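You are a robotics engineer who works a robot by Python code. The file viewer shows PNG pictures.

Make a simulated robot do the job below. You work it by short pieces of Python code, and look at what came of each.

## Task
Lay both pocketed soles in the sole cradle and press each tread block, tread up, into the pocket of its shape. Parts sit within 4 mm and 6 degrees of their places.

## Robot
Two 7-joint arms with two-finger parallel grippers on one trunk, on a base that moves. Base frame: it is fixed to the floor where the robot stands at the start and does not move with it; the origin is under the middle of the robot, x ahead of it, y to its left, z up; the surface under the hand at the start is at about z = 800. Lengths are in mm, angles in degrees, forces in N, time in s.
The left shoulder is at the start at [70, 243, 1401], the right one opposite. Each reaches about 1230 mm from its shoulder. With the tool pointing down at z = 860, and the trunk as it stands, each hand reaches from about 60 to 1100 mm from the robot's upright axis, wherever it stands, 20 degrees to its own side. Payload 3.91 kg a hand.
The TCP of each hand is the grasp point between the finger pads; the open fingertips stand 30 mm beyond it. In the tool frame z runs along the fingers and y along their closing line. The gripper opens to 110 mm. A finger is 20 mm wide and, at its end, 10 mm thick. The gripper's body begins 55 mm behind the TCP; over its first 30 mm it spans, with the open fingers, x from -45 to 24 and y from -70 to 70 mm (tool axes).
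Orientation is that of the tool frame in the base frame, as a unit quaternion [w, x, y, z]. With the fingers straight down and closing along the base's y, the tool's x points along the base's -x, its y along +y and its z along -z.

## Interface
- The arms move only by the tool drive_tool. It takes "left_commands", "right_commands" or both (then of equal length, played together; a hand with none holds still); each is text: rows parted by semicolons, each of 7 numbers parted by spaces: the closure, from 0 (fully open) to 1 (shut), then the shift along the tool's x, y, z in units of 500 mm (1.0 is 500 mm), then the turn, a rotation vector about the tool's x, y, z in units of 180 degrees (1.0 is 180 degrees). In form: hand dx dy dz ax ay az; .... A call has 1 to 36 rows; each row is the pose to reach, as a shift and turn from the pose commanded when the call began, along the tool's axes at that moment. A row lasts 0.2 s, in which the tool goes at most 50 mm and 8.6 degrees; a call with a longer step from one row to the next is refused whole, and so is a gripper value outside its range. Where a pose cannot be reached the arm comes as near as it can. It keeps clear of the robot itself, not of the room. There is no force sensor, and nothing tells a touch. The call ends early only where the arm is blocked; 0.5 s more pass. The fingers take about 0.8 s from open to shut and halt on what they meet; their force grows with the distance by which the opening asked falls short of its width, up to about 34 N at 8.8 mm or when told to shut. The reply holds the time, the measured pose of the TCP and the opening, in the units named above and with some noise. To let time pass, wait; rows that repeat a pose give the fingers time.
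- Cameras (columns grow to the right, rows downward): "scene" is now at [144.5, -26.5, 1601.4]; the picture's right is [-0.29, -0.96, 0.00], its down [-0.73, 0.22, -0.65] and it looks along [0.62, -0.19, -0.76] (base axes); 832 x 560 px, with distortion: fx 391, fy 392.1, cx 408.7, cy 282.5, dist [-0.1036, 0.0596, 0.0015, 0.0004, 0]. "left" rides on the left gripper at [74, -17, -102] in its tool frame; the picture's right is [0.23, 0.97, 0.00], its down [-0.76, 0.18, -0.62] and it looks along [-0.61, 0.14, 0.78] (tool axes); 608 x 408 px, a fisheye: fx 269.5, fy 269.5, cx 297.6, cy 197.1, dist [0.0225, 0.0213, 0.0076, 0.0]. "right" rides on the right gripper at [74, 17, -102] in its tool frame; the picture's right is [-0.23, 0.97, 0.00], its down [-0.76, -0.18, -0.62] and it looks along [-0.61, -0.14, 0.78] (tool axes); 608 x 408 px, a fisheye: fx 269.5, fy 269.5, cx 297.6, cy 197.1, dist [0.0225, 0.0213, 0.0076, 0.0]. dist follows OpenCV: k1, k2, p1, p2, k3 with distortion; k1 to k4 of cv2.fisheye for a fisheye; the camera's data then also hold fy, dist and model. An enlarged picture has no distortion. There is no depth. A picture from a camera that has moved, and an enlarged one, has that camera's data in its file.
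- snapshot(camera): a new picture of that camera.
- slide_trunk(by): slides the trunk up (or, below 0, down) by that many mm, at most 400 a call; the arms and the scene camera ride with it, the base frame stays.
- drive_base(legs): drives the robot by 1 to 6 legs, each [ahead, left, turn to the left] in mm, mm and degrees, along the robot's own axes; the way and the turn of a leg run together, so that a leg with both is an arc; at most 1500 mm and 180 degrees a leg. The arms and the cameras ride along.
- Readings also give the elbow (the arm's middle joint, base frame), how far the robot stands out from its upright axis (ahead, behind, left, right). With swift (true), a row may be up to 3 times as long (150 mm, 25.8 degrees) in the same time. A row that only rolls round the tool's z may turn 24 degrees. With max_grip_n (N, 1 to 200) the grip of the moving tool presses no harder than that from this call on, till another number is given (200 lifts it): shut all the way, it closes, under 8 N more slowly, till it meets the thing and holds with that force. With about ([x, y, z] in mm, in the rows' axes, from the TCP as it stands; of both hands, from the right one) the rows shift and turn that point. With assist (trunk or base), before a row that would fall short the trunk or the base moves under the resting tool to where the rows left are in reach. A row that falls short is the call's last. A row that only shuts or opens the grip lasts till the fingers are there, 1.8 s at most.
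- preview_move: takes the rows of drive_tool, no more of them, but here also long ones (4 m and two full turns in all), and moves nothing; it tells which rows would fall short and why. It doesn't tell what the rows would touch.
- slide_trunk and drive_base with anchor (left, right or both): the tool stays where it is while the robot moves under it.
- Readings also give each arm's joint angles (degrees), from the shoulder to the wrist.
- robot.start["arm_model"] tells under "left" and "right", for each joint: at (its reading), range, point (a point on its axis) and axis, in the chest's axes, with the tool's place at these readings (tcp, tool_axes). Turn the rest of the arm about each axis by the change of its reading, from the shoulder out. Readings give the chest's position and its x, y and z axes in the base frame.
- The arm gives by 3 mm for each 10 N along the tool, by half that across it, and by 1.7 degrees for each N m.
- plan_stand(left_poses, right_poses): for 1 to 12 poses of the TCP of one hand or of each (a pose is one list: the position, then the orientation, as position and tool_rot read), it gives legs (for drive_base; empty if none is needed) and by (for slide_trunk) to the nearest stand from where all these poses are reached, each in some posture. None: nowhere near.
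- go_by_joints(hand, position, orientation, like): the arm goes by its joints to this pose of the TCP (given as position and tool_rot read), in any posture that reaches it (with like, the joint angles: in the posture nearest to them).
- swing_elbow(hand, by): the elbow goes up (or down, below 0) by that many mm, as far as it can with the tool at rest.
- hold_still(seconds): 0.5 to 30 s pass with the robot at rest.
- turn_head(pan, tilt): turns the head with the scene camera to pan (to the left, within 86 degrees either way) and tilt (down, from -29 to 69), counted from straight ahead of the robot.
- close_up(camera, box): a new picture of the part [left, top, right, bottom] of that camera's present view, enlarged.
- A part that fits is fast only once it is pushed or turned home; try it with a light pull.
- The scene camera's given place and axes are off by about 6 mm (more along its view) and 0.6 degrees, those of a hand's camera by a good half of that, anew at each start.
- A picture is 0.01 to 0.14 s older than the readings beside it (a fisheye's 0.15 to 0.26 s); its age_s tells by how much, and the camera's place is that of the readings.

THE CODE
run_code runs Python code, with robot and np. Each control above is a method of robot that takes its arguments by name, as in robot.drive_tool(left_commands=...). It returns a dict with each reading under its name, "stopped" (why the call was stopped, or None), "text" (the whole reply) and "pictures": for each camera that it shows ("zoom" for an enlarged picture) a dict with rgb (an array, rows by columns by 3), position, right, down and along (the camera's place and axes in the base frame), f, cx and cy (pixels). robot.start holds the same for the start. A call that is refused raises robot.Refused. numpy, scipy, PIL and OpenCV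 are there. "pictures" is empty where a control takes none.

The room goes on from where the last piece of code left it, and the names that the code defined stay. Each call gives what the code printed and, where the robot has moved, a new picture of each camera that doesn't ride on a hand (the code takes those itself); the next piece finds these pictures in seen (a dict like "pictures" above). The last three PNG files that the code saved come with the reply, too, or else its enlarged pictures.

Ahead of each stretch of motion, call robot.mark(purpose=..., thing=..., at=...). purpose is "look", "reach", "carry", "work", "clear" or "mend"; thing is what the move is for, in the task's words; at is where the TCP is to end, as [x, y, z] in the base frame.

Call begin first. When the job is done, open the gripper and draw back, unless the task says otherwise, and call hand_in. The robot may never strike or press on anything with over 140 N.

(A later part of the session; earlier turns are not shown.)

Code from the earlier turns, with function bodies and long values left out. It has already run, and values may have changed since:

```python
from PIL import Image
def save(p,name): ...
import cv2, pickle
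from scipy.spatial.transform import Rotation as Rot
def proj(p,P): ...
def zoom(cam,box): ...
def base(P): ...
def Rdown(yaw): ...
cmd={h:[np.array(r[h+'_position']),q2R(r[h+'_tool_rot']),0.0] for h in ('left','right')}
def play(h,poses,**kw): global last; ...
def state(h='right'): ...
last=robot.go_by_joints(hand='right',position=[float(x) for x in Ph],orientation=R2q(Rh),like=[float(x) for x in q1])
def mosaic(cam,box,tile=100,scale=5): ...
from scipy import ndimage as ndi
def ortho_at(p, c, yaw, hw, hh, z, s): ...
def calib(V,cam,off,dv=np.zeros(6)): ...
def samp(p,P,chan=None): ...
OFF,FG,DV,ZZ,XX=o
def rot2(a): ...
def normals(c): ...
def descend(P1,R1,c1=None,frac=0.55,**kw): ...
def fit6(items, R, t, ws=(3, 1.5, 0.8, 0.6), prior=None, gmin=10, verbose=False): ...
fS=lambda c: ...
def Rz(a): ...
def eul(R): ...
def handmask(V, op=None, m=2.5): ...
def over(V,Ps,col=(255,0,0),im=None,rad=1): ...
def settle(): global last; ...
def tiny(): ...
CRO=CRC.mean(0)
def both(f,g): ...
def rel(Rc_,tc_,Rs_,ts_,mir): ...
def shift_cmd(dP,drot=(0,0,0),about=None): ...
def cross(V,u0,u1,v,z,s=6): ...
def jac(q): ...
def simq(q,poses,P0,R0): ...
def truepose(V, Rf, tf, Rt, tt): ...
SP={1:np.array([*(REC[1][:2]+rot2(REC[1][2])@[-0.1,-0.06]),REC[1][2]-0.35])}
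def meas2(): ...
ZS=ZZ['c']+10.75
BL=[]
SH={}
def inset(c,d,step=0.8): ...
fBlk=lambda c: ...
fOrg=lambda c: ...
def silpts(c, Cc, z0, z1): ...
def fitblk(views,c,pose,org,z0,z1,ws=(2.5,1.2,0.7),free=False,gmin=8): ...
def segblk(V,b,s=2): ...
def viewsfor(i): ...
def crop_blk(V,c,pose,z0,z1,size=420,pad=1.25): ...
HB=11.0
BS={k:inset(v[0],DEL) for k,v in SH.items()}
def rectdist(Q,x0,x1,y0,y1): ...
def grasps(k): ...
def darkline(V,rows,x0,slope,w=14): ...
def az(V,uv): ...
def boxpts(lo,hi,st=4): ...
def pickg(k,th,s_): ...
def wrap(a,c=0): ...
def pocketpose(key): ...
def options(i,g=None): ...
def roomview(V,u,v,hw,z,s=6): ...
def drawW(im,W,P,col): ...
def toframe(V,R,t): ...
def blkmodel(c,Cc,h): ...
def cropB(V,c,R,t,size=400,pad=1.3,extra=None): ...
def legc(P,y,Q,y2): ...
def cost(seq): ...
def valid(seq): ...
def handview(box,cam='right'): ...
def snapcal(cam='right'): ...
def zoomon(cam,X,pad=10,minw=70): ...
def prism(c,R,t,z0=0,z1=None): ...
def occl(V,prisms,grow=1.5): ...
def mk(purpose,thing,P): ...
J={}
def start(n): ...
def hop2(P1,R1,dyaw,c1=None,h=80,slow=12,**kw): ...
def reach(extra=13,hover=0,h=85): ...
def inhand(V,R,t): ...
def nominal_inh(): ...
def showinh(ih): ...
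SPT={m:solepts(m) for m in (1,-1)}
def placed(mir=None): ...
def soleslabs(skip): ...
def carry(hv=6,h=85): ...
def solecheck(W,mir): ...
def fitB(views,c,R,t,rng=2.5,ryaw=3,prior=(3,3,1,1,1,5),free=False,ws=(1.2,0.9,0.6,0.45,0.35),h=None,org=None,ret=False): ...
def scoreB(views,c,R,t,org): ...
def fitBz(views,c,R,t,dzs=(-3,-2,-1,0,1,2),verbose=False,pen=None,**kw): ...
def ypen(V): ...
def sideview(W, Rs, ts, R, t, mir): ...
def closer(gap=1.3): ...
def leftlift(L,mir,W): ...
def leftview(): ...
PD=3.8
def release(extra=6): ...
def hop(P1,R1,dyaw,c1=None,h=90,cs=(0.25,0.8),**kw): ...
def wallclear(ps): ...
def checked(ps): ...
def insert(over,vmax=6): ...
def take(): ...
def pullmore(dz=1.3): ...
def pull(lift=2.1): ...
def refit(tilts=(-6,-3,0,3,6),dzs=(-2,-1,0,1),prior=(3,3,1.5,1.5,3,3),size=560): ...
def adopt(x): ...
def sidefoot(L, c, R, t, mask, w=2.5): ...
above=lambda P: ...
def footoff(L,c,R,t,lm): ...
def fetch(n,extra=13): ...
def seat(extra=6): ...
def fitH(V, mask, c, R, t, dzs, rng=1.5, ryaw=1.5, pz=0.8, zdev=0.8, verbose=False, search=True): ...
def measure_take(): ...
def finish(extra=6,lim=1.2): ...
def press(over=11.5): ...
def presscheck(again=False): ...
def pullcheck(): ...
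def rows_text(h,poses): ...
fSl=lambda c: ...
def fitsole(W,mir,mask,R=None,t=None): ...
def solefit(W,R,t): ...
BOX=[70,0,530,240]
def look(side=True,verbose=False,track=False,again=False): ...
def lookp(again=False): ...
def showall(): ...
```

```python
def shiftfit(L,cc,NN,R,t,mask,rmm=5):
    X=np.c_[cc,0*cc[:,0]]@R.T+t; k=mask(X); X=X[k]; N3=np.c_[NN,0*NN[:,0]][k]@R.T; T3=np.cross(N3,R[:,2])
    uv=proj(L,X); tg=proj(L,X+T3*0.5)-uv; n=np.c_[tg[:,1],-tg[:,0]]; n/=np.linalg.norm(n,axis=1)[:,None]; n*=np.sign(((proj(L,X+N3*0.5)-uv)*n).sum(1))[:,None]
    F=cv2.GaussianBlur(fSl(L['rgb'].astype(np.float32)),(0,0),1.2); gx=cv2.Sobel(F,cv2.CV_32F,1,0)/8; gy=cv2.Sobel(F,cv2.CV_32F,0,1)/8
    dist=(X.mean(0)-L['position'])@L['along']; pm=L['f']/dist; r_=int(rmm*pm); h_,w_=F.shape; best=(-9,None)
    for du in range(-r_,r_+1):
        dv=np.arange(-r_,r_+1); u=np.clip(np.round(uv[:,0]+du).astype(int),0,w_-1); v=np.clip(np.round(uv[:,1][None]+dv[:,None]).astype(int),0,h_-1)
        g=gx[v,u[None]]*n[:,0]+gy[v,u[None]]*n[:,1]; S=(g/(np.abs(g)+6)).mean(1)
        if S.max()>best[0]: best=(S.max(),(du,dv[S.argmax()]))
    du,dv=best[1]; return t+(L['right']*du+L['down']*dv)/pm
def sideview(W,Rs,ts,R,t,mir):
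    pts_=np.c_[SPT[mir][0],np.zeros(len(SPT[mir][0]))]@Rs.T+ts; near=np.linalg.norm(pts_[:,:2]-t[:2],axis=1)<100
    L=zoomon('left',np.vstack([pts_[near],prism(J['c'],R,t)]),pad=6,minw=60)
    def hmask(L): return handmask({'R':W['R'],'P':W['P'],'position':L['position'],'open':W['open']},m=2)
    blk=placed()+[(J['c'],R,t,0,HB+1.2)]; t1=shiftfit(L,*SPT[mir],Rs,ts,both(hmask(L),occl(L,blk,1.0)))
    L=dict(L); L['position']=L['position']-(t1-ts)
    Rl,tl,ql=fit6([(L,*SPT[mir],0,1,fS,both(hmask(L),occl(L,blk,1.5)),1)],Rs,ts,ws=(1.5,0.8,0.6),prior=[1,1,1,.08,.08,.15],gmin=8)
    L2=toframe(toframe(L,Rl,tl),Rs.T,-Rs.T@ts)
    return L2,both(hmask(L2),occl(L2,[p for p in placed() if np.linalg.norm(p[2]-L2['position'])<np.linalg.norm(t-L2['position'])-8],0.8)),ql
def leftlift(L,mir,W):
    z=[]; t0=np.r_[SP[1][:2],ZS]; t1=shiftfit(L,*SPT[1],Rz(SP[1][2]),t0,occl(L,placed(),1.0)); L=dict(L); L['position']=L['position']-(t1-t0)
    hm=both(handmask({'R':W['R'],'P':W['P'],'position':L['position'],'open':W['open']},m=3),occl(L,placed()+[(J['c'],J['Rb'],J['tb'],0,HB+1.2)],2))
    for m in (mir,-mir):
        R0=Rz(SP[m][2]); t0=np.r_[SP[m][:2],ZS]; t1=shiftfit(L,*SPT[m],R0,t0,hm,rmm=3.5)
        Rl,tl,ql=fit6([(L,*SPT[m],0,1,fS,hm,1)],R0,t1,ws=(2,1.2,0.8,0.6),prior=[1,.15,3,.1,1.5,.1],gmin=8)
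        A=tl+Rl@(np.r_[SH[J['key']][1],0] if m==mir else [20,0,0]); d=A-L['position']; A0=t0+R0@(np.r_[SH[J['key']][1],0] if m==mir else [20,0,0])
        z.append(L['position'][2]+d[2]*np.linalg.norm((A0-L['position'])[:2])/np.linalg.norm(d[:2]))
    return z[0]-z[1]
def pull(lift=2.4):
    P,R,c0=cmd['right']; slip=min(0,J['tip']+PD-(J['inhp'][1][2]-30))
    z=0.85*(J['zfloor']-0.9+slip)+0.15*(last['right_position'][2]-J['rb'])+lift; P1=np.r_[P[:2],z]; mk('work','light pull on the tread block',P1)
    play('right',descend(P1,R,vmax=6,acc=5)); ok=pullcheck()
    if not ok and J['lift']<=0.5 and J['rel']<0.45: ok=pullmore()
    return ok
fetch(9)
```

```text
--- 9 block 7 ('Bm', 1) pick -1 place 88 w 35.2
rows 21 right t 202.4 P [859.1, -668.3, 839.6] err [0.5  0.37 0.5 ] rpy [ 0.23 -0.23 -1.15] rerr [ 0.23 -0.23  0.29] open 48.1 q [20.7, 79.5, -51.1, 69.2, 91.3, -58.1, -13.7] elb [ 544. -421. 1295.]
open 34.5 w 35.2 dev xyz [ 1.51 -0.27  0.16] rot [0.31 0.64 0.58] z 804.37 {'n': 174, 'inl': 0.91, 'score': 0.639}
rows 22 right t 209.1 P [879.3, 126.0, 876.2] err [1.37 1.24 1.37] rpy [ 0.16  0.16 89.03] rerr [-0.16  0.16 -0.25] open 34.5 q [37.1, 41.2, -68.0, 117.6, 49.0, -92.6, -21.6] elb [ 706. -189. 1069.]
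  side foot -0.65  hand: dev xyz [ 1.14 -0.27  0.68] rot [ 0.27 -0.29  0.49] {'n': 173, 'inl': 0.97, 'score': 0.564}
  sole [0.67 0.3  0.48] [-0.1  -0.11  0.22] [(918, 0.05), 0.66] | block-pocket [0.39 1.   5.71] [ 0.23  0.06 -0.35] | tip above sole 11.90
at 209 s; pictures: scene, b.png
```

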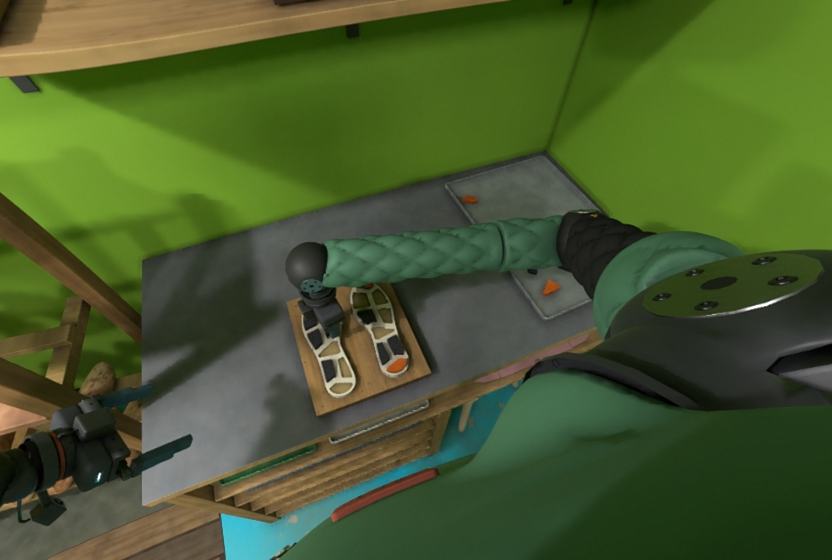

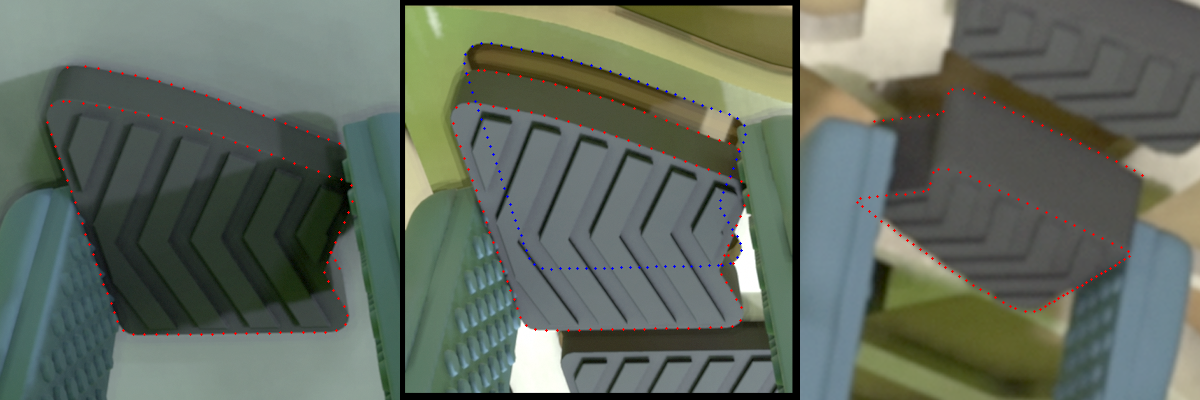

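```python
finish(); fetch(10)
```

```text
pressed: rows 6 give 10.8 open 34.5
  in pocket [-0.   -0.15 -3.64] [-0.08  0.02  0.18] inl 0.97 scores [0.72, 0.743, 0.754] depth in hand 0.34 tip above sole 2.21 [(745, 0.05), 0.65]
  in pocket [ 0.02 -0.12 -3.72] [-0.09  0.13  0.18] inl 0.97 scores [0.751, 0.753, 0.751] depth in hand 0.07 tip above sole 1.85 [(747, 0.05), 0.62]
  pull: sole rose 1.74, block in pocket moved -0.08
  released 41.9
--- 10 block 9 ('Bl', -1) pick 38 place 51 w 40.7
rows 17 right t 217.3 P [779.6, -394.7, 840.0] err [0.43 0.91 0.9 ] rpy [ 0.15  0.07 38.17] rerr [ 0.07  0.15 -0.08] open 53.7 q [15.9, 87.3, -58.3, 108.2, 70.9, -51.1, -11.6] elb [ 517. -443. 1356.]
open 40.0 w 40.7 dev xyz [1.15 0.09 0.9 ] rot [ 0.28 -0.09 -0.  ] z 803.79 {'n': 181, 'inl': 0.97, 'score': 0.734}
rows 14 right t 222.3 P [847.9, 3.0, 875.8] err [-0.03 -0.31  0.23] rpy [ 0.15  0.05 51.34] rerr [ 0.05  0.15 -0.06] open 40.0 q [29.8, 54.2, -61.2, 122.4, 50.7, -87.4, 8.9] elb [ 641. -296. 1116.]
  side foot -0.8  hand: dev xyz [0.86 0.01 1.44] rot [ 0.47 -0.18  0.02] {'n': 181, 'inl': 0.92, 'score': 0.566}
  sole [-0.75  0.68 -0.02] [ 0.03 -0.12  0.26] [(428, 0.05), 0.58] | block-pocket [ 0.46 -1.04  5.74] [-0.14 -0.19 -0.33] | tip above sole 12.67
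at 222 s; pictures: scene, b.png
```

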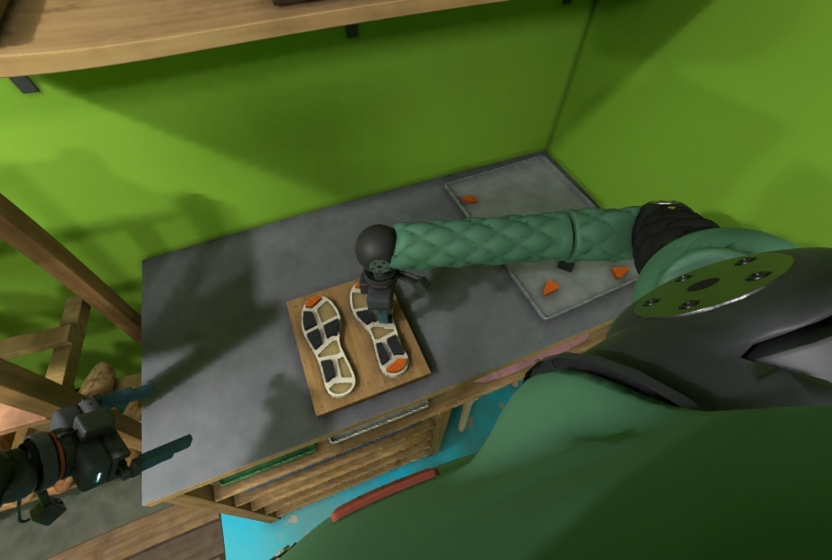

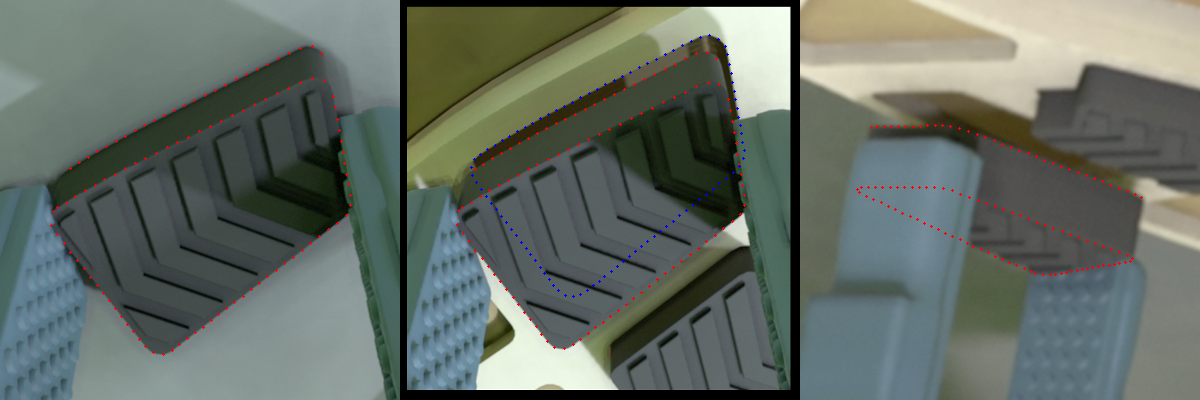

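```python
finish(); fetch(11)
```

```text
pressed: rows 6 give 11.9 open 40.0
  in pocket [-0.14  0.27 -3.96] [-0.01 -0.1   0.1 ] inl 0.98 scores [0.797, 0.797, 0.799] depth in hand 1.15 tip above sole 2.68 [(340, 0.05), 0.57]
  in pocket [ 0.21  0.17 -4.13] [ 0.44 -0.06  0.09] inl 0.94 scores [0.768, 0.773, 0.776] depth in hand 0.71 tip above sole 2.07 [(342, 0.049), 0.54]
  pull: sole rose 1.13, block in pocket moved -0.17
  released 46.7
--- 11 block 14 ('M', -1) pick 21 place 169 w 46.8
rows 15 right t 230.1 P [701.4, -384.2, 839.3] err [ 0.22 -0.61  0.2 ] rpy [ 0.18  0.32 20.98] rerr [0.05 0.36 0.03] open 59.5 q [9.7, 93.2, -60.8, 115.1, 66.0, -43.5, 12.5] elb [ 501. -445. 1406.]
open 45.9 w 46.8 dev xyz [ 1.07 -0.16  0.7 ] rot [ 0.16 -0.93 -0.39] z 802.86 {'n': 189, 'inl': 0.97, 'score': 0.68}
rows 23 right t 237.5 P [814.5, 30.0, 877.1] err [0.84 1.18 1.73] rpy [ -0.13   0.1  168.41] rerr [ 0.1  -0.13 -0.1 ] open 45.9 q [32.7, 54.4, -68.0, 125.8, 49.0, -86.0, -102.3] elb [ 652. -291. 1123.]
  side foot -0.25  hand: dev xyz [ 0.95 -0.12  0.87] rot [-0.04 -0.68 -0.39] {'n': 189, 'inl': 0.93, 'score': 0.714}
  sole [0.84 1.7  0.9 ] [-0.15 -0.12  0.12] [(477, 0.049), 0.72] | block-pocket [ 0.44 -0.78  6.3 ] [ 0.27  0.73 -0.16] | tip above sole 12.64
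at 238 s; pictures: scene, b.png
```

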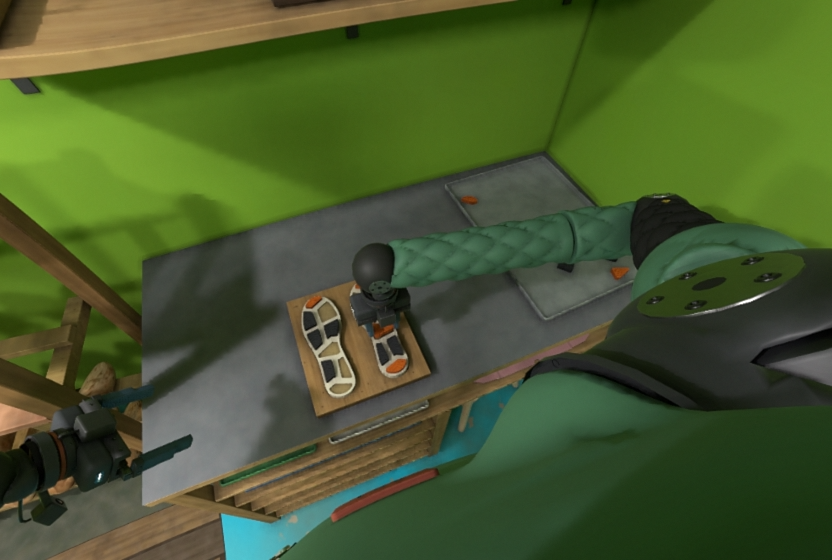

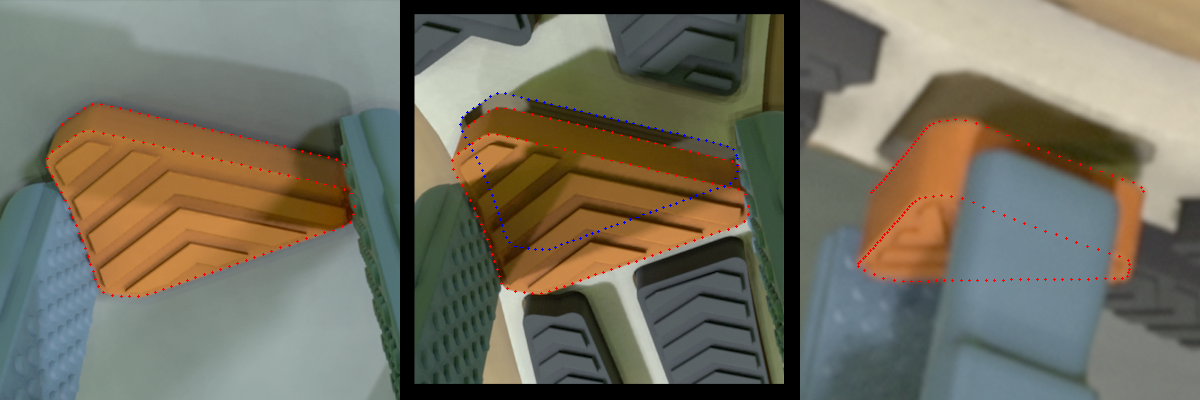

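```python
finish(extra=5); fetch(12)
```

```text
pressed: rows 6 give 11.1 open 45.9
  in pocket [-0.04 -0.07 -3.76] [-0.2   0.68  0.01] inl 0.98 scores [0.769, 0.769, 0.766] depth in hand 0.69 tip above sole 2.43 [(341, 0.003), 0.77]
  in pocket [-0.15 -0.02 -3.8 ] [-0.37  0.78 -0.04] inl 0.94 scores [0.761, 0.761, 0.771] depth in hand 0.60 tip above sole 2.30 [(322, 0.003), 0.76]
  pull: sole rose 1.65, block in pocket moved -0.04
  released 51.9
--- 12 block 10 ('Cm', 1) pick 145 place 88 w 49.8
rows 18 right t 245.8 P [770.2, -574.4, 839.1] err [ 1.34 -0.91  0.  ] rpy [  0.07  -0.22 145.45] rerr [ 0.07  0.22 -0.01] open 62.6 q [20.3, 90.3, -64.9, 90.6, 89.7, -45.3, -145.0] elb [ 510. -445. 1383.]
open 49.6 w 49.8 dev xyz [ 0.32 -0.13 -1.08] rot [ 0.08 -0.05 -0.22] z 805.16 {'n': 190, 'inl': 0.76, 'score': 0.568}
rows 21 right t 253.1 P [782.5, 145.3, 876.2] err [-0.91  2.16  0.53] rpy [ 0.   0.  88.7] rerr [0.   0.   0.01] open 49.6 q [29.9, 41.5, -68.0, 126.7, 42.7, -96.2, -15.4] elb [ 661. -200. 1041.]
  side foot -1.3  hand: dev xyz [-0.38 -0.13 -0.08] rot [ 0.18 -0.73 -0.1 ] {'n': 190, 'inl': 0.68, 'score': 0.631}
  sole [0.55 0.4  0.44] [-0.01 -0.12  0.19] [(568, 0.05), 0.59] | block-pocket [-1.3   0.94  7.2 ] [ 0.78  0.04 -0.04] | tip above sole 12.61
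at 253 s; pictures: scene, b.png
```

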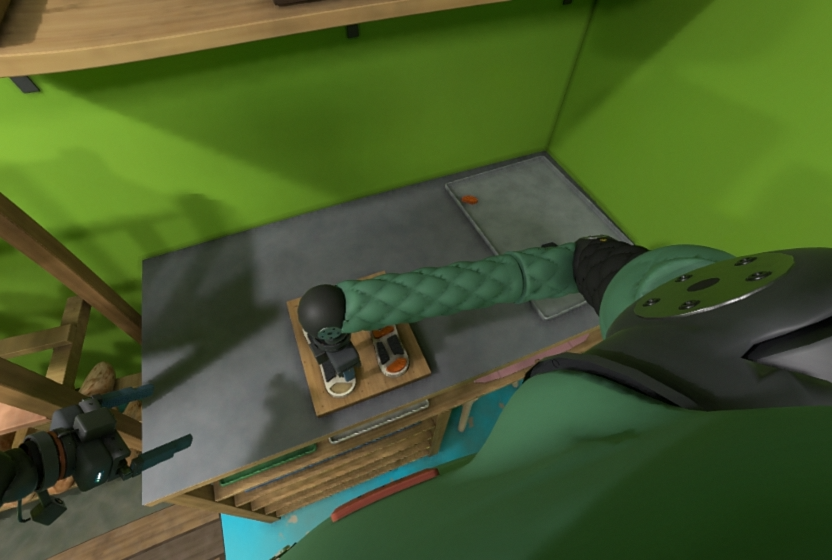

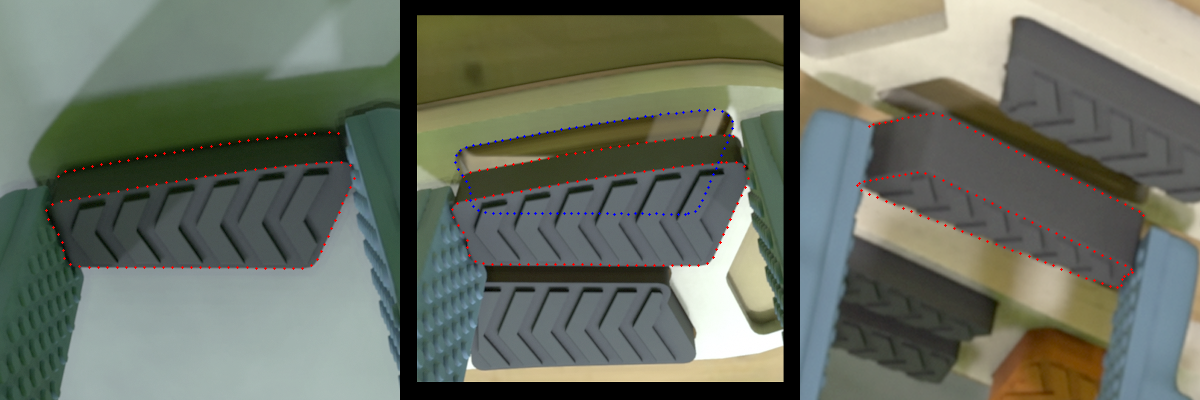

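```python
finish(); fetch(13)
```

```text
side foot -0.3  hand: dev xyz [-0.42 -0.13 -0.09] rot [ 0.28 -0.81 -0.02] {'n': 190, 'inl': 0.61, 'score': 0.443}
  sole [0.13 0.59 0.89] [-0.03 -0.11  0.19] [(448, 0.049), 0.59] | block-pocket [ 0.52 -0.37  2.35] [ 0.92 -0.05 -0.12] | tip above sole 7.76
  pressed: rows 6 give 9.6 open 49.6
  in pocket [ 0.04 -0.18 -3.52] [ 0.94 -0.13 -0.03] inl 1.0 scores [0.849, 0.849, 0.849] depth in hand -0.21 tip above sole 1.77 [(413, 0.049), 0.57]
  in pocket [ 0.05 -0.05 -3.63] [ 1.12 -0.28 -0.18] inl 1.0 scores [0.85, 0.85, 0.85] depth in hand -0.40 tip above sole 1.47 [(410, 0.048), 0.53]
  pull: sole rose 1.29, block in pocket moved -0.11
  released 55.9
--- 13 block 15 ('Am', -1) pick 45 place -14 w 38.0
rows 22 right t 263.5 P [688.8, -611.9, 841.2] err [-0.3  0.5  2.1] rpy [ 0.19  0.17 44.67] rerr [ 0.02  0.26 -0.06] open 51.7 q [13.6, 96.0, -67.5, 91.5, 97.6, -36.4, -51.5] elb [ 491. -450. 1434.]
open 36.9 w 38.0 dev xyz [ 1.27 -0.13  1.76] rot [-0.03 -0.27 -0.4 ] z 803.82 {'n': 177, 'inl': 0.98, 'score': 0.747}
rows 20 right t 270.0 P [908.6, 33.8, 876.6] err [-0.73  0.03  0.16] rpy [  0.16  -0.33 -14.25] rerr [ 0.07 -0.36  0.24] open 36.9 q [30.2, 46.5, -56.3, 116.0, 49.6, -92.0, 70.5] elb [ 660. -240. 1073.]
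  side foot -0.3  hand: dev xyz [ 1.14 -0.13  1.95] rot [-0.   -0.53 -0.49] {'n': 177, 'inl': 0.94, 'score': 0.69}
  sole [-0.15  0.17  1.  ] [-0.04  0.13  0.12] [(258, 0.012), 0.69] | block-pocket [-0.27 -0.21  5.66] [ 0.09 -0.95  0.23] | tip above sole 13.08
at 270 s; pictures: scene, a.png, b.png
```

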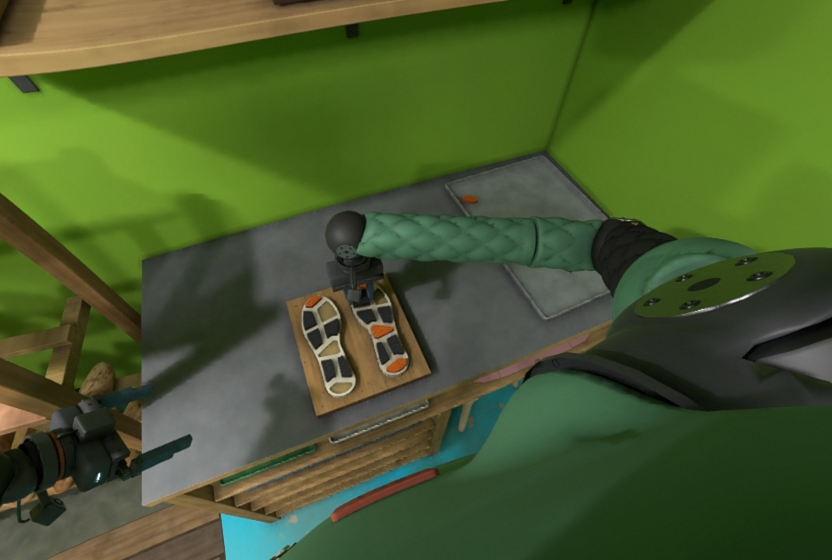

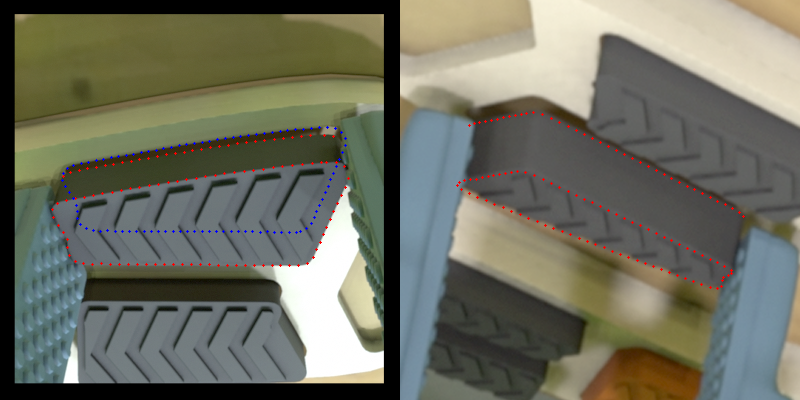

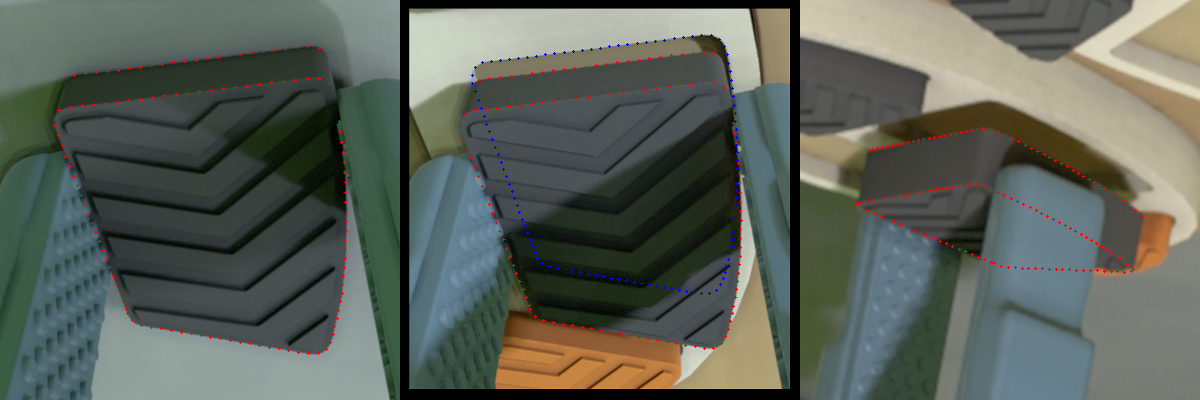

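```python
finish(); fetch(14)
```

```text
pressed: rows 6 give 11.2 open 36.9
  in pocket [-0.12  0.04 -3.63] [ 0.08 -1.55 -0.16] inl 0.96 scores [0.749, 0.742, 0.588] depth in hand 1.38 tip above sole 3.26 [(197, 0.038), 0.67]
  in pocket [-0.2   0.03 -3.75] [ 0.1  -0.61 -0.  ] inl 0.97 scores [0.747, 0.749, 0.749] depth in hand 1.59 tip above sole 3.37 [(229, 0.047), 0.67]
  pull: sole rose 1.82, block in pocket moved 0.11
  released 44.0
--- 14 block 12 ('Am', 1) pick -65 place -9 w 38.0
rows 17 right t 278.2 P [732.1, -477.3, 839.7] err [0.57 0.59 0.6 ] rpy [  0.1    0.06 -64.58] rerr [ 0.1  -0.06 -0.04] open 51.5 q [2.6, 93.7, -52.1, 104.1, 79.2, -41.0, 81.7] elb [ 508. -443. 1413.]
open 37.0 w 38.0 dev xyz [ 1.41 -0.1  -0.83] rot [ 0.19 -0.1   0.46] z 805.47 {'n': 173, 'inl': 0.76, 'score': 0.479}
rows 19 right t 284.7 P [923.6, 112.4, 876.0] err [ 1.   -1.05  0.33] rpy [ 0.    0.   -8.26] rerr [0.   0.   0.04] open 37.0 q [33.7, 38.6, -59.9, 112.9, 47.7, -95.2, 68.6] elb [ 693. -177. 1048.]
  side foot -0.05  hand: dev xyz [ 0.61 -0.16  1.18] rot [ 0.05 -0.38  0.56] {'n': 168, 'inl': 0.8, 'score': 0.495}
  sole [ 0.52 -1.12  0.35] [-0.03 -0.09  0.25] [(235, 0.046), 0.74] | block-pocket [-0.1   0.63  5.84] [-0.01 -0.29 -0.75] | tip above sole 12.53
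at 285 s; pictures: scene, b.png
```

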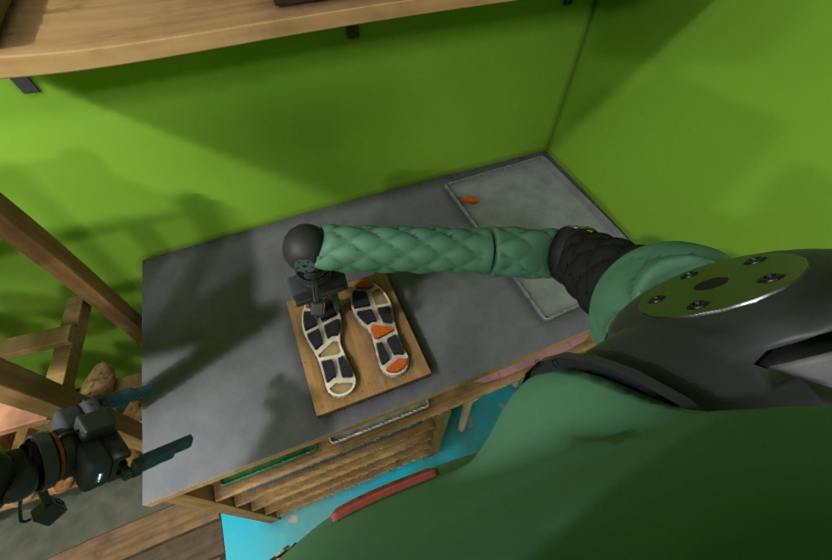

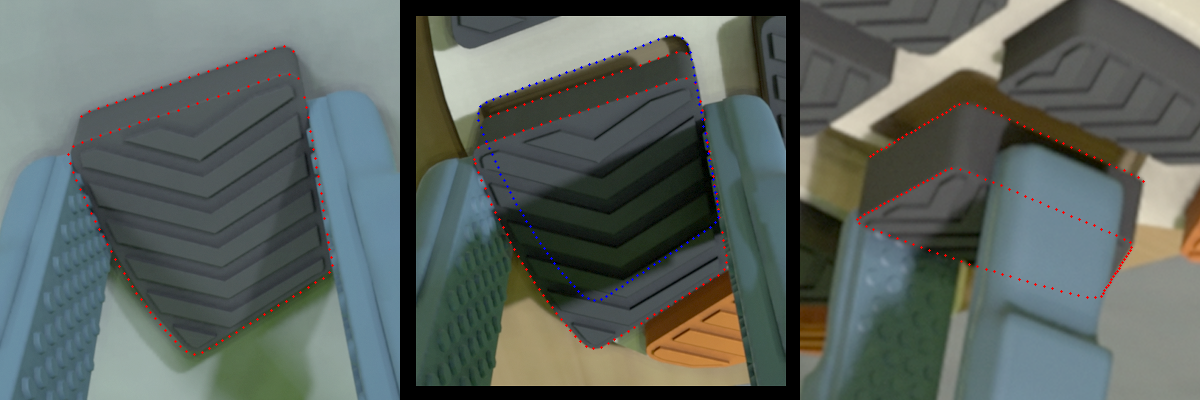

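```python
finish(extra=2.2); fetch(15,extra=12)
```

```text
pressed: rows 6 give 11.6 open 37.0
  in pocket [-0.2  -0.26 -3.93] [ 0.09 -0.18 -0.13] inl 0.95 scores [0.72, 0.723, 0.725] depth in hand 1.17 tip above sole 2.75 [(176, 0.041), 0.72]
  in pocket [-0.17  0.06 -3.62] [-0.06 -0.14  0.01] inl 0.97 scores [0.725, 0.725, 0.721] depth in hand 1.10 tip above sole 2.99 [(162, 0.048), 0.72]
  pull: sole rose 1.70, block in pocket moved 0.31
  released 40.2
--- 15 block 6 ('H', 1) pick -145 place 58 w 22.5
rows 22 right t 293.7 P [1063.4, -415.0, 839.6] err [1.38 0.88 0.5 ] rpy [  -0.14   -0.08 -145.2 ] rerr [0.08 0.14 0.2 ] open 35.0 q [23.6, 50.1, -22.9, 74.5, 53.6, -86.0, 147.1] elb [ 627. -282. 1091.]
open 21.4 w 22.5 dev xyz [-0.41 -0.1   1.11] rot [-0.13  0.13  0.57] z 802.89 {'n': 106, 'inl': 0.95, 'score': 0.75}
rows 30 right t 302.3 P [747.8, 170.4, 876.8] err [-0.33 -0.05  1.02] rpy [-0.04  0.16 59.23] rerr [-0.16  0.04 -0.03] open 21.4 q [31.9, 40.1, -73.9, 128.8, 41.4, -96.4, 19.8] elb [ 676. -186. 1040.]
  side foot -1.6  hand: dev xyz [-0.82 -0.15  1.8 ] rot [-0.15 -0.13  0.45] {'n': 105, 'inl': 0.95, 'score': 0.761}
  sole [0.53 0.47 0.6 ] [-0.17 -0.12  0.16] [(370, 0.051), 0.55] | block-pocket [-0.37  0.72  5.51] [ 0.24  0.24 -0.07] | tip above sole 12.82
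at 302 s; pictures: scene, b.png
```

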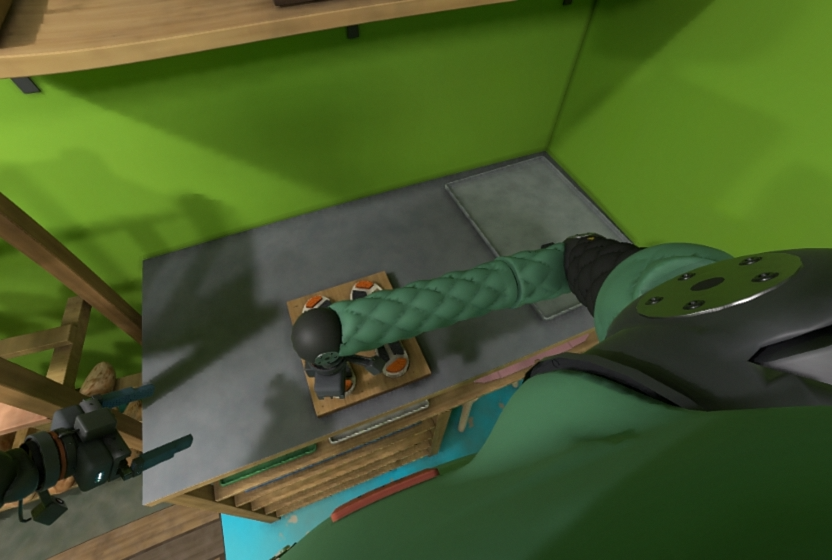

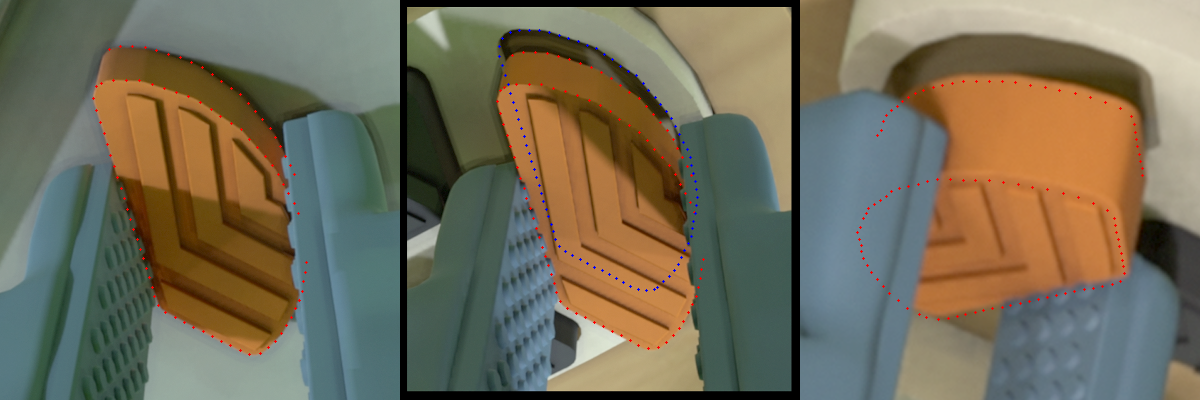

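```python
Z=J['Z']; R,t,q=fitH(Z,handmask(Z,m=1.0),J['c'],J['Rb'],J['tb'],(0.45,),rng=.3,ryaw=.5,pz=.1); adopt((R,t,J['Rs'].T@(t-J['tp']),eul(J['Rs'].T@R))); print(J['d'],J['e'],q)
finish(extra=2.2); fetch(16)
```

```text
[-0.51  0.56  5.97] [ 0.13  0.29 -0.12] {'n': 106, 'inl': 0.99, 'score': 0.756}
  pressed: rows 6 give 10.4 open 21.5
  in pocket [-0.26 -0.09 -3.68] [ 0.52  0.35 -0.07] inl 0.96 scores [0.758, 0.758, 0.767] depth in hand 1.21 tip above sole 3.03 [(323, 0.049), 0.54]
  in pocket [-0.06 -0.14 -3.55] [ 0.78  0.26 -0.01] inl 0.92 scores [0.735, 0.734, 0.743] depth in hand 0.99 tip above sole 2.94 [(333, 0.05), 0.5]
  pull: sole rose 1.57, block in pocket moved 0.12
  released 24.5
--- 16 block 8 ('Al', -1) pick -23 place 68 w 44.6
rows 20 right t 311.3 P [791.4, -480.6, 839.7] err [-1.03  0.32  0.6 ] rpy [ -0.05   0.22 -23.43] rerr [0.05 0.22 0.01] open 57.3 q [14.2, 88.1, -55.8, 99.1, 79.6, -49.4, 37.4] elb [ 513. -441. 1364.]
open 44.2 w 44.6 dev xyz [0.56 0.17 0.32] rot [-0.03 -0.31  0.06] z 803.95 {'n': 181, 'inl': 0.93, 'score': 0.654}
rows 16 right t 317.3 P [897.4, -14.4, 876.1] err [-0.32  0.05  1.11] rpy [ 0.   0.  68.4] rerr [ 0.    0.   -0.07] open 44.2 q [34.9, 54.0, -63.4, 117.1, 54.0, -85.2, -11.5] elb [ 665. -289. 1130.]
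  side foot -0.65  hand: dev xyz [0.2  0.19 0.88] rot [-0.07 -0.42  0.14] {'n': 181, 'inl': 0.81, 'score': 0.52}
  sole [1.51 0.52 0.82] [-0.1   0.03  0.22] [(261, 0.046), 0.44] | block-pocket [-1.22  0.09  5.46] [ 0.59 -0.02 -0.28] | tip above sole 11.82
at 317 s; pictures: scene, b.png
```

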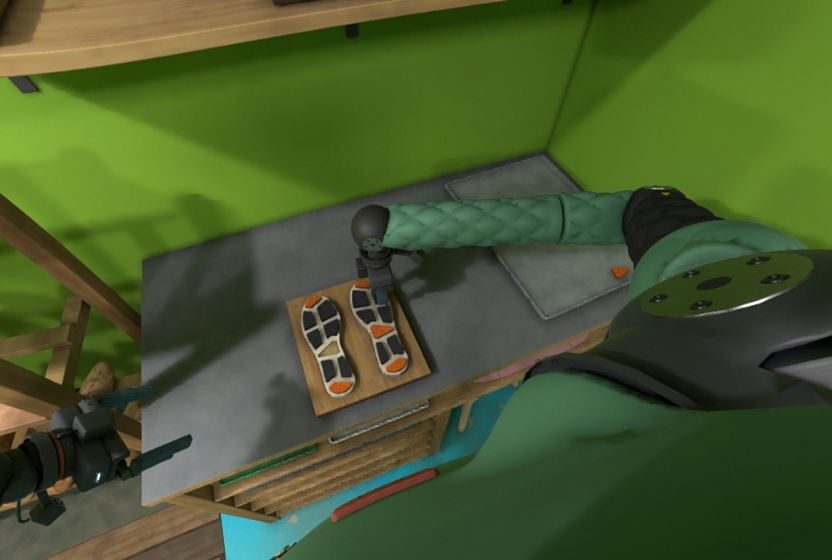

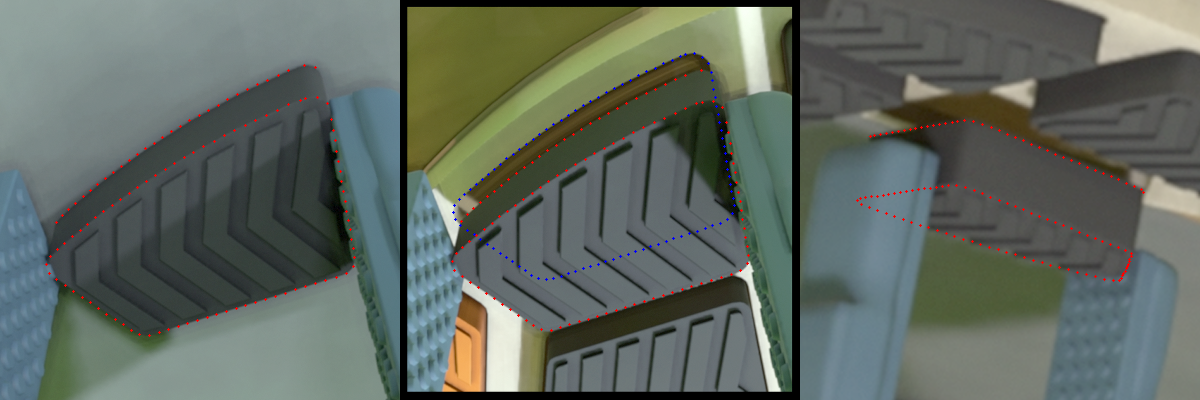

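```python
finish(extra=2.6,lim=1.0); fetch(17)
```

```text
side foot -0.25  hand: dev xyz [0.27 0.19 0.89] rot [-0.08 -0.27  0.13] {'n': 181, 'inl': 0.76, 'score': 0.449}
  sole [0.5  1.51 0.21] [-0.08  0.02  0.21] [(136, 0.042), 0.42] | block-pocket [ 0.07 -0.6   1.87] [ 0.37 -0.   -0.28] | tip above sole 8.26
  pressed: rows 6 give 9.8 open 44.2
  in pocket [-1.39  2.47 -2.52] [ 0.    0.11 -0.4 ] inl 0.49 scores [0.422, 0.209, 0.386] depth in hand 0.85 tip above sole 3.84 [(245, 0.102), 0.46]
Traceback (most recent call last):
  File "code89", line 1, in <module>
    finish(extra=2.6,lim=1.0); fetch(17)
    ~~~~~~^^^^^^^^^^^^^^^^^^^
  File "code76", line 4, in finish
    seat(extra)
    ~~~~^^^^^^^
  File "code73", line 12, in seat
    assert ok,'press'
           ^^
AssertionError: press
at 320 s; pictures: scene, a.png
```

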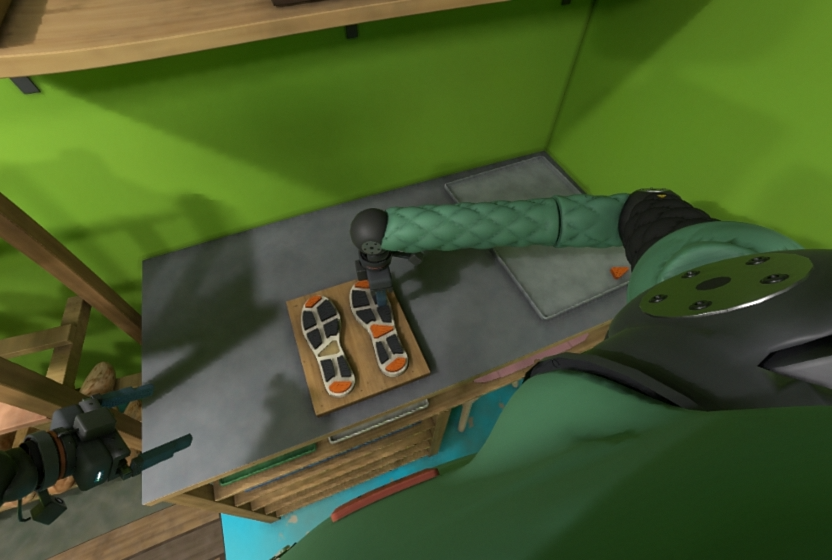

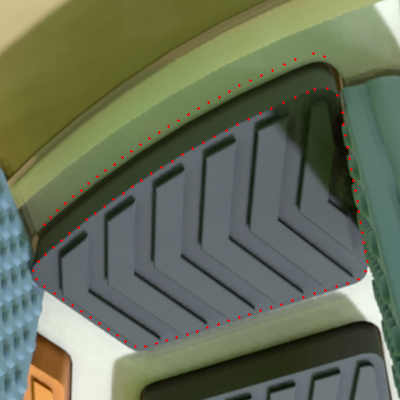

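```python
def solefit(W,R,t):
    mir=J['key'][1]; hm=handmask(W,m=1.5); held=[(J['c'],R,t,0,HB+1.2)]; R0=Rz(SP[mir][2]); t0=np.r_[SP[mir][:2],ZS]
    groups=[(*SPT[mir],0.,fSl,both(hm,occl(W,placed()+held,1.5)))]; Cc=R0.T@(W['position']-t0); oh=both(hm,occl(W,held,2.0))
    for b in BL:
        if b.get('done') and b['key'][1]==mir:
            c=BS[b['key']]+SH[b['key']][1]; N=normals(c); dv=Cc[:2]-c; fc=(N*dv).sum(1)/Cc[2]; k=(fc<0.0)&(fc>-0.85)
            if k.sum()>5: groups.append((c[k],N[k],HB-PD,(fOrg if b['org'] else fSl),oh))
    Vo=toframe(W,R0,t0); piv=(R0.T@(W['P']-t0))[:2]; tt=np.arange(-7,7,0.1); Js=[];gs=[]
    for c,N,z,feat,mask in groups:
        k=mask(np.c_[c,0*c[:,0]+z]@R0.T+t0); P,N=c[k],N[k]
        if not len(P): continue
        Q=P[:,None]+N[:,None]*tt[None,:,None]; F=feat(samp(Vo,np.dstack([Q,np.full(Q.shape[:2],z)])))
        g=np.clip(np.nan_to_num(ndi.gaussian_filter1d(F,3,axis=1,order=1)/0.1),0,None); gs.append(g/(g+40))
        sl=((P-Vo['position'][:2])*N).sum(1)/(Vo['position'][2]-z); Pq=P-piv; Js.append(np.c_[N,sl,np.radians(1)*(Pq[:,0]*N[:,1]-Pq[:,1]*N[:,0])])
    Jm=np.vstack(Js); g=np.vstack(gs); sub=slice(None,None,max(1,len(g)//500)); Jm,g=Jm[sub],g[sub]; best=(-1,None); a=np.arange(-3.5,3.51,0.25)
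    for z in np.arange(-2.5,4.1,0.5):
        G=np.stack(np.meshgrid(a,a,[z],np.arange(-0.9,0.91,0.3),indexing='ij'),-1).reshape(-1,4); idx=np.clip(np.round((G@Jm.T-tt[0])/0.1).astype(int),0,len(tt)-1)
        S=g[np.arange(len(g)),idx].mean(1); i=S.argmax()
        if S[i]>best[0]: best=(S[i],G[i])
    x=best[1]; t1=t0+R0@np.r_[x[:2]+piv-rot2(x[3])@piv,x[2]]; R1=R0@Rz(x[3])
    items=[(W,c,N,z,1,feat,mask,1 if z==0 else 0.5) for c,N,z,feat,mask in groups if mask(np.c_[c,0*c[:,0]+z]@R1.T+t1).sum()>8]
    R1,t1,q=fit6(items,R1,t1,ws=(0.8,0.6,0.5),prior=[2,2,1.5,.12,.12,.5],gmin=10); return R1,t1,[q[0],sum(a for a,b in q[1:]),round(float(best[0]),2)]
J['inh2']=J['inhp']; ok=presscheck(True); print(ok); showall(); Image.fromarray(J['im1']).save('b.png')
```

```text
in pocket [ 0.18 -0.04 -3.56] [ 0.87 -0.15  0.39] inl 1.0 scores [0.411, 0.728, 0.728] depth in hand 0.03 tip above sole 1.97 [(165, 0.047), 166, 0.35]
True
at 320 s; pictures: a.png, b.png
```

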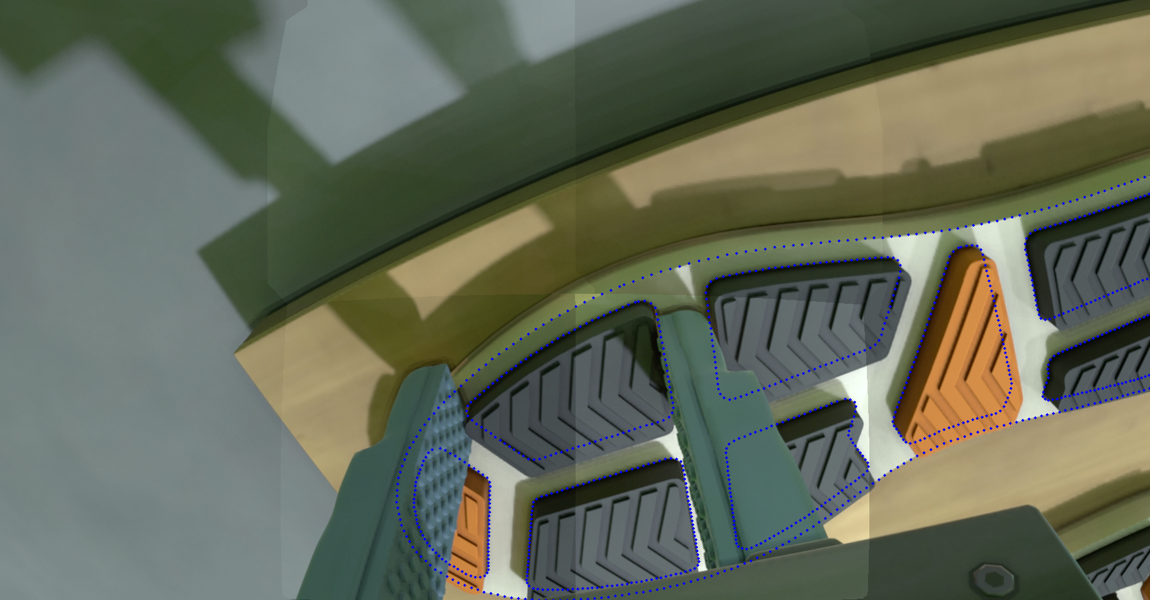

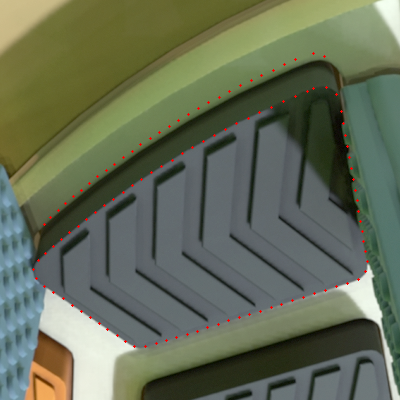

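```python
assert pull(); release(2.8); fetch(17)
```

```text
in pocket [-0.29 -0.04 -3.93] [ 0.42 -0.05  0.18] inl 1.0 scores [0.775, 0.775, 0.775] depth in hand -0.02 tip above sole 1.59 [(107, 0.049), 168, 0.36]
  pull: sole rose 1.47, block in pocket moved -0.37
  released 47.0
--- 17 block 17 ('M', 1) pick -23 place 168 w 46.8
rows 19 right t 326.9 P [637.1, -586.3, 838.8] err [ 1.26 -0.09 -0.3 ] rpy [  0.07   0.25 -22.96] rerr [ 0.16  0.2  -0.05] open 59.0 q [13.8, 99.9, -73.3, 97.9, 95.7, -30.2, 19.6] elb [ 479. -446. 1461.]
open 45.8 w 46.8 dev xyz [ 2.41 -0.23  0.23] rot [ 0.35 -0.73 -0.08] z 803.53 {'n': 194, 'inl': 0.98, 'score': 0.727}
rows 28 right t 335.3 P [837.1, 154.9, 876.1] err [1.52 0.92 1.2 ] rpy [  0.13  -0.1  168.41] rerr [-0.1   0.13 -0.21] open 45.8 q [40.5, 40.8, -75.7, 121.1, 48.5, -91.2, -93.5] elb [ 721. -182. 1082.]
  side foot -0.85  hand: dev xyz [ 2.26 -0.25  0.81] rot [ 0.34 -0.13 -0.1 ] {'n': 192, 'inl': 0.9, 'score': 0.686}
  sole [1.62 1.21 1.05] [-0.12 -0.17  0.19] [(459, 0.002), 231, 0.54] | block-pocket [-0.03  0.27  5.73] [ 0.34  0.41 -0.38] | tip above sole 12.05
at 335 s; pictures: scene, b.png
```

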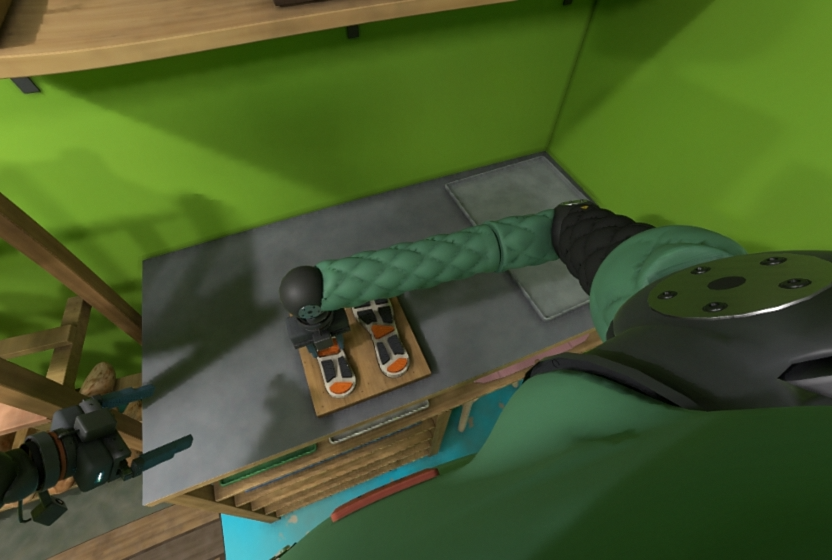

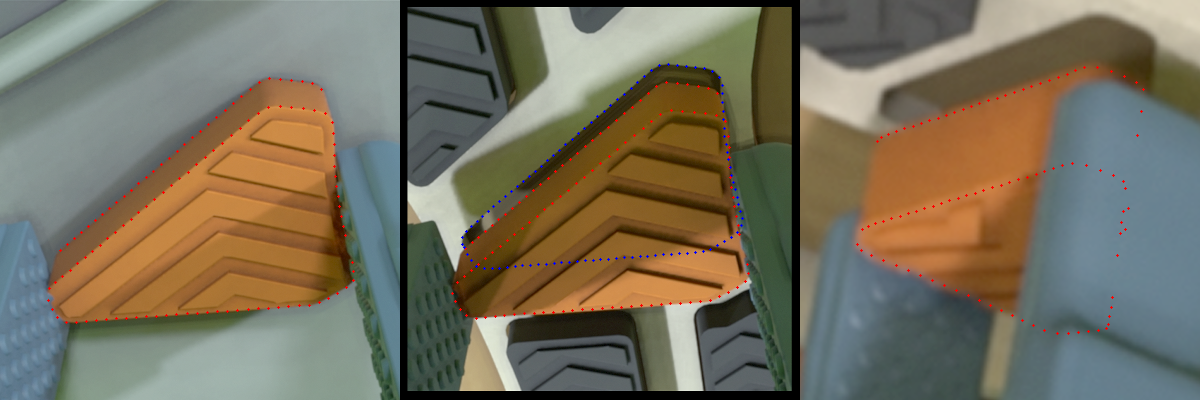

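```python
finish(extra=5)
Pe=base([800,-90,1000]); mk('clear','hand clear of the soles and tread blocks',Pe)
ps=hop(Pe,Rdown(110),110-168,c1=0.0,h=30,acc=14); play('right',checked(ps)); settle(); state()
VF=mosaic('scene',[275,262,440,420],tile=85,scale=6); CF=calib(VF,'scene',OFF['scene'])
im,_=ortho_at(CF,[*CRO],-11.1+90,135,155,ZS+HB-PD,3.6); Image.fromarray(im[::-1,::-1].copy()).save('a.png')
zl_=zoom('left',[185,35,365,135]); Image.fromarray(zl_['rgb'][::-1,::-1].copy()).save('b.png')
```

```text
pressed: rows 6 give 11.3 open 45.8
  in pocket [-0.03  0.05 -3.67] [ 0.35  0.38 -0.08] inl 0.98 scores [0.724, 0.724, 0.724] depth in hand 0.64 tip above sole 2.46 [(178, 0.001), 219, 0.55]
  in pocket [-0.03  0.07 -3.72] [ 0.66  0.48 -0.16] inl 0.99 scores [0.737, 0.737, 0.737] depth in hand 0.61 tip above sole 2.39 [(174, 0.002), 219, 0.55]
  pull: sole rose 0.45, block in pocket moved -0.05
  in pocket [ 0.07  0.17 -3.75] [ 0.77  0.42 -0.32] inl 0.97 scores [0.724, 0.722, 0.727] depth in hand 0.65 tip above sole 2.39 [(226, 0.038), 220, 0.55]
  pull: sole rose 1.13, block in pocket moved -0.07
  released 51.6
right t 344.4 P [767.7, -246.6, 1000.7] err [1.7  1.09 0.7 ] rpy [  0.16  -0.03 110.36] rerr [-0.03  0.16  0.36] open 107.7 q [29.7, 91.5, -59.6, 131.0, 70.4, -66.9, -66.4] elb [ 506. -445. 1401.]
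at 344 s; pictures: scene, a.png, b.png
```

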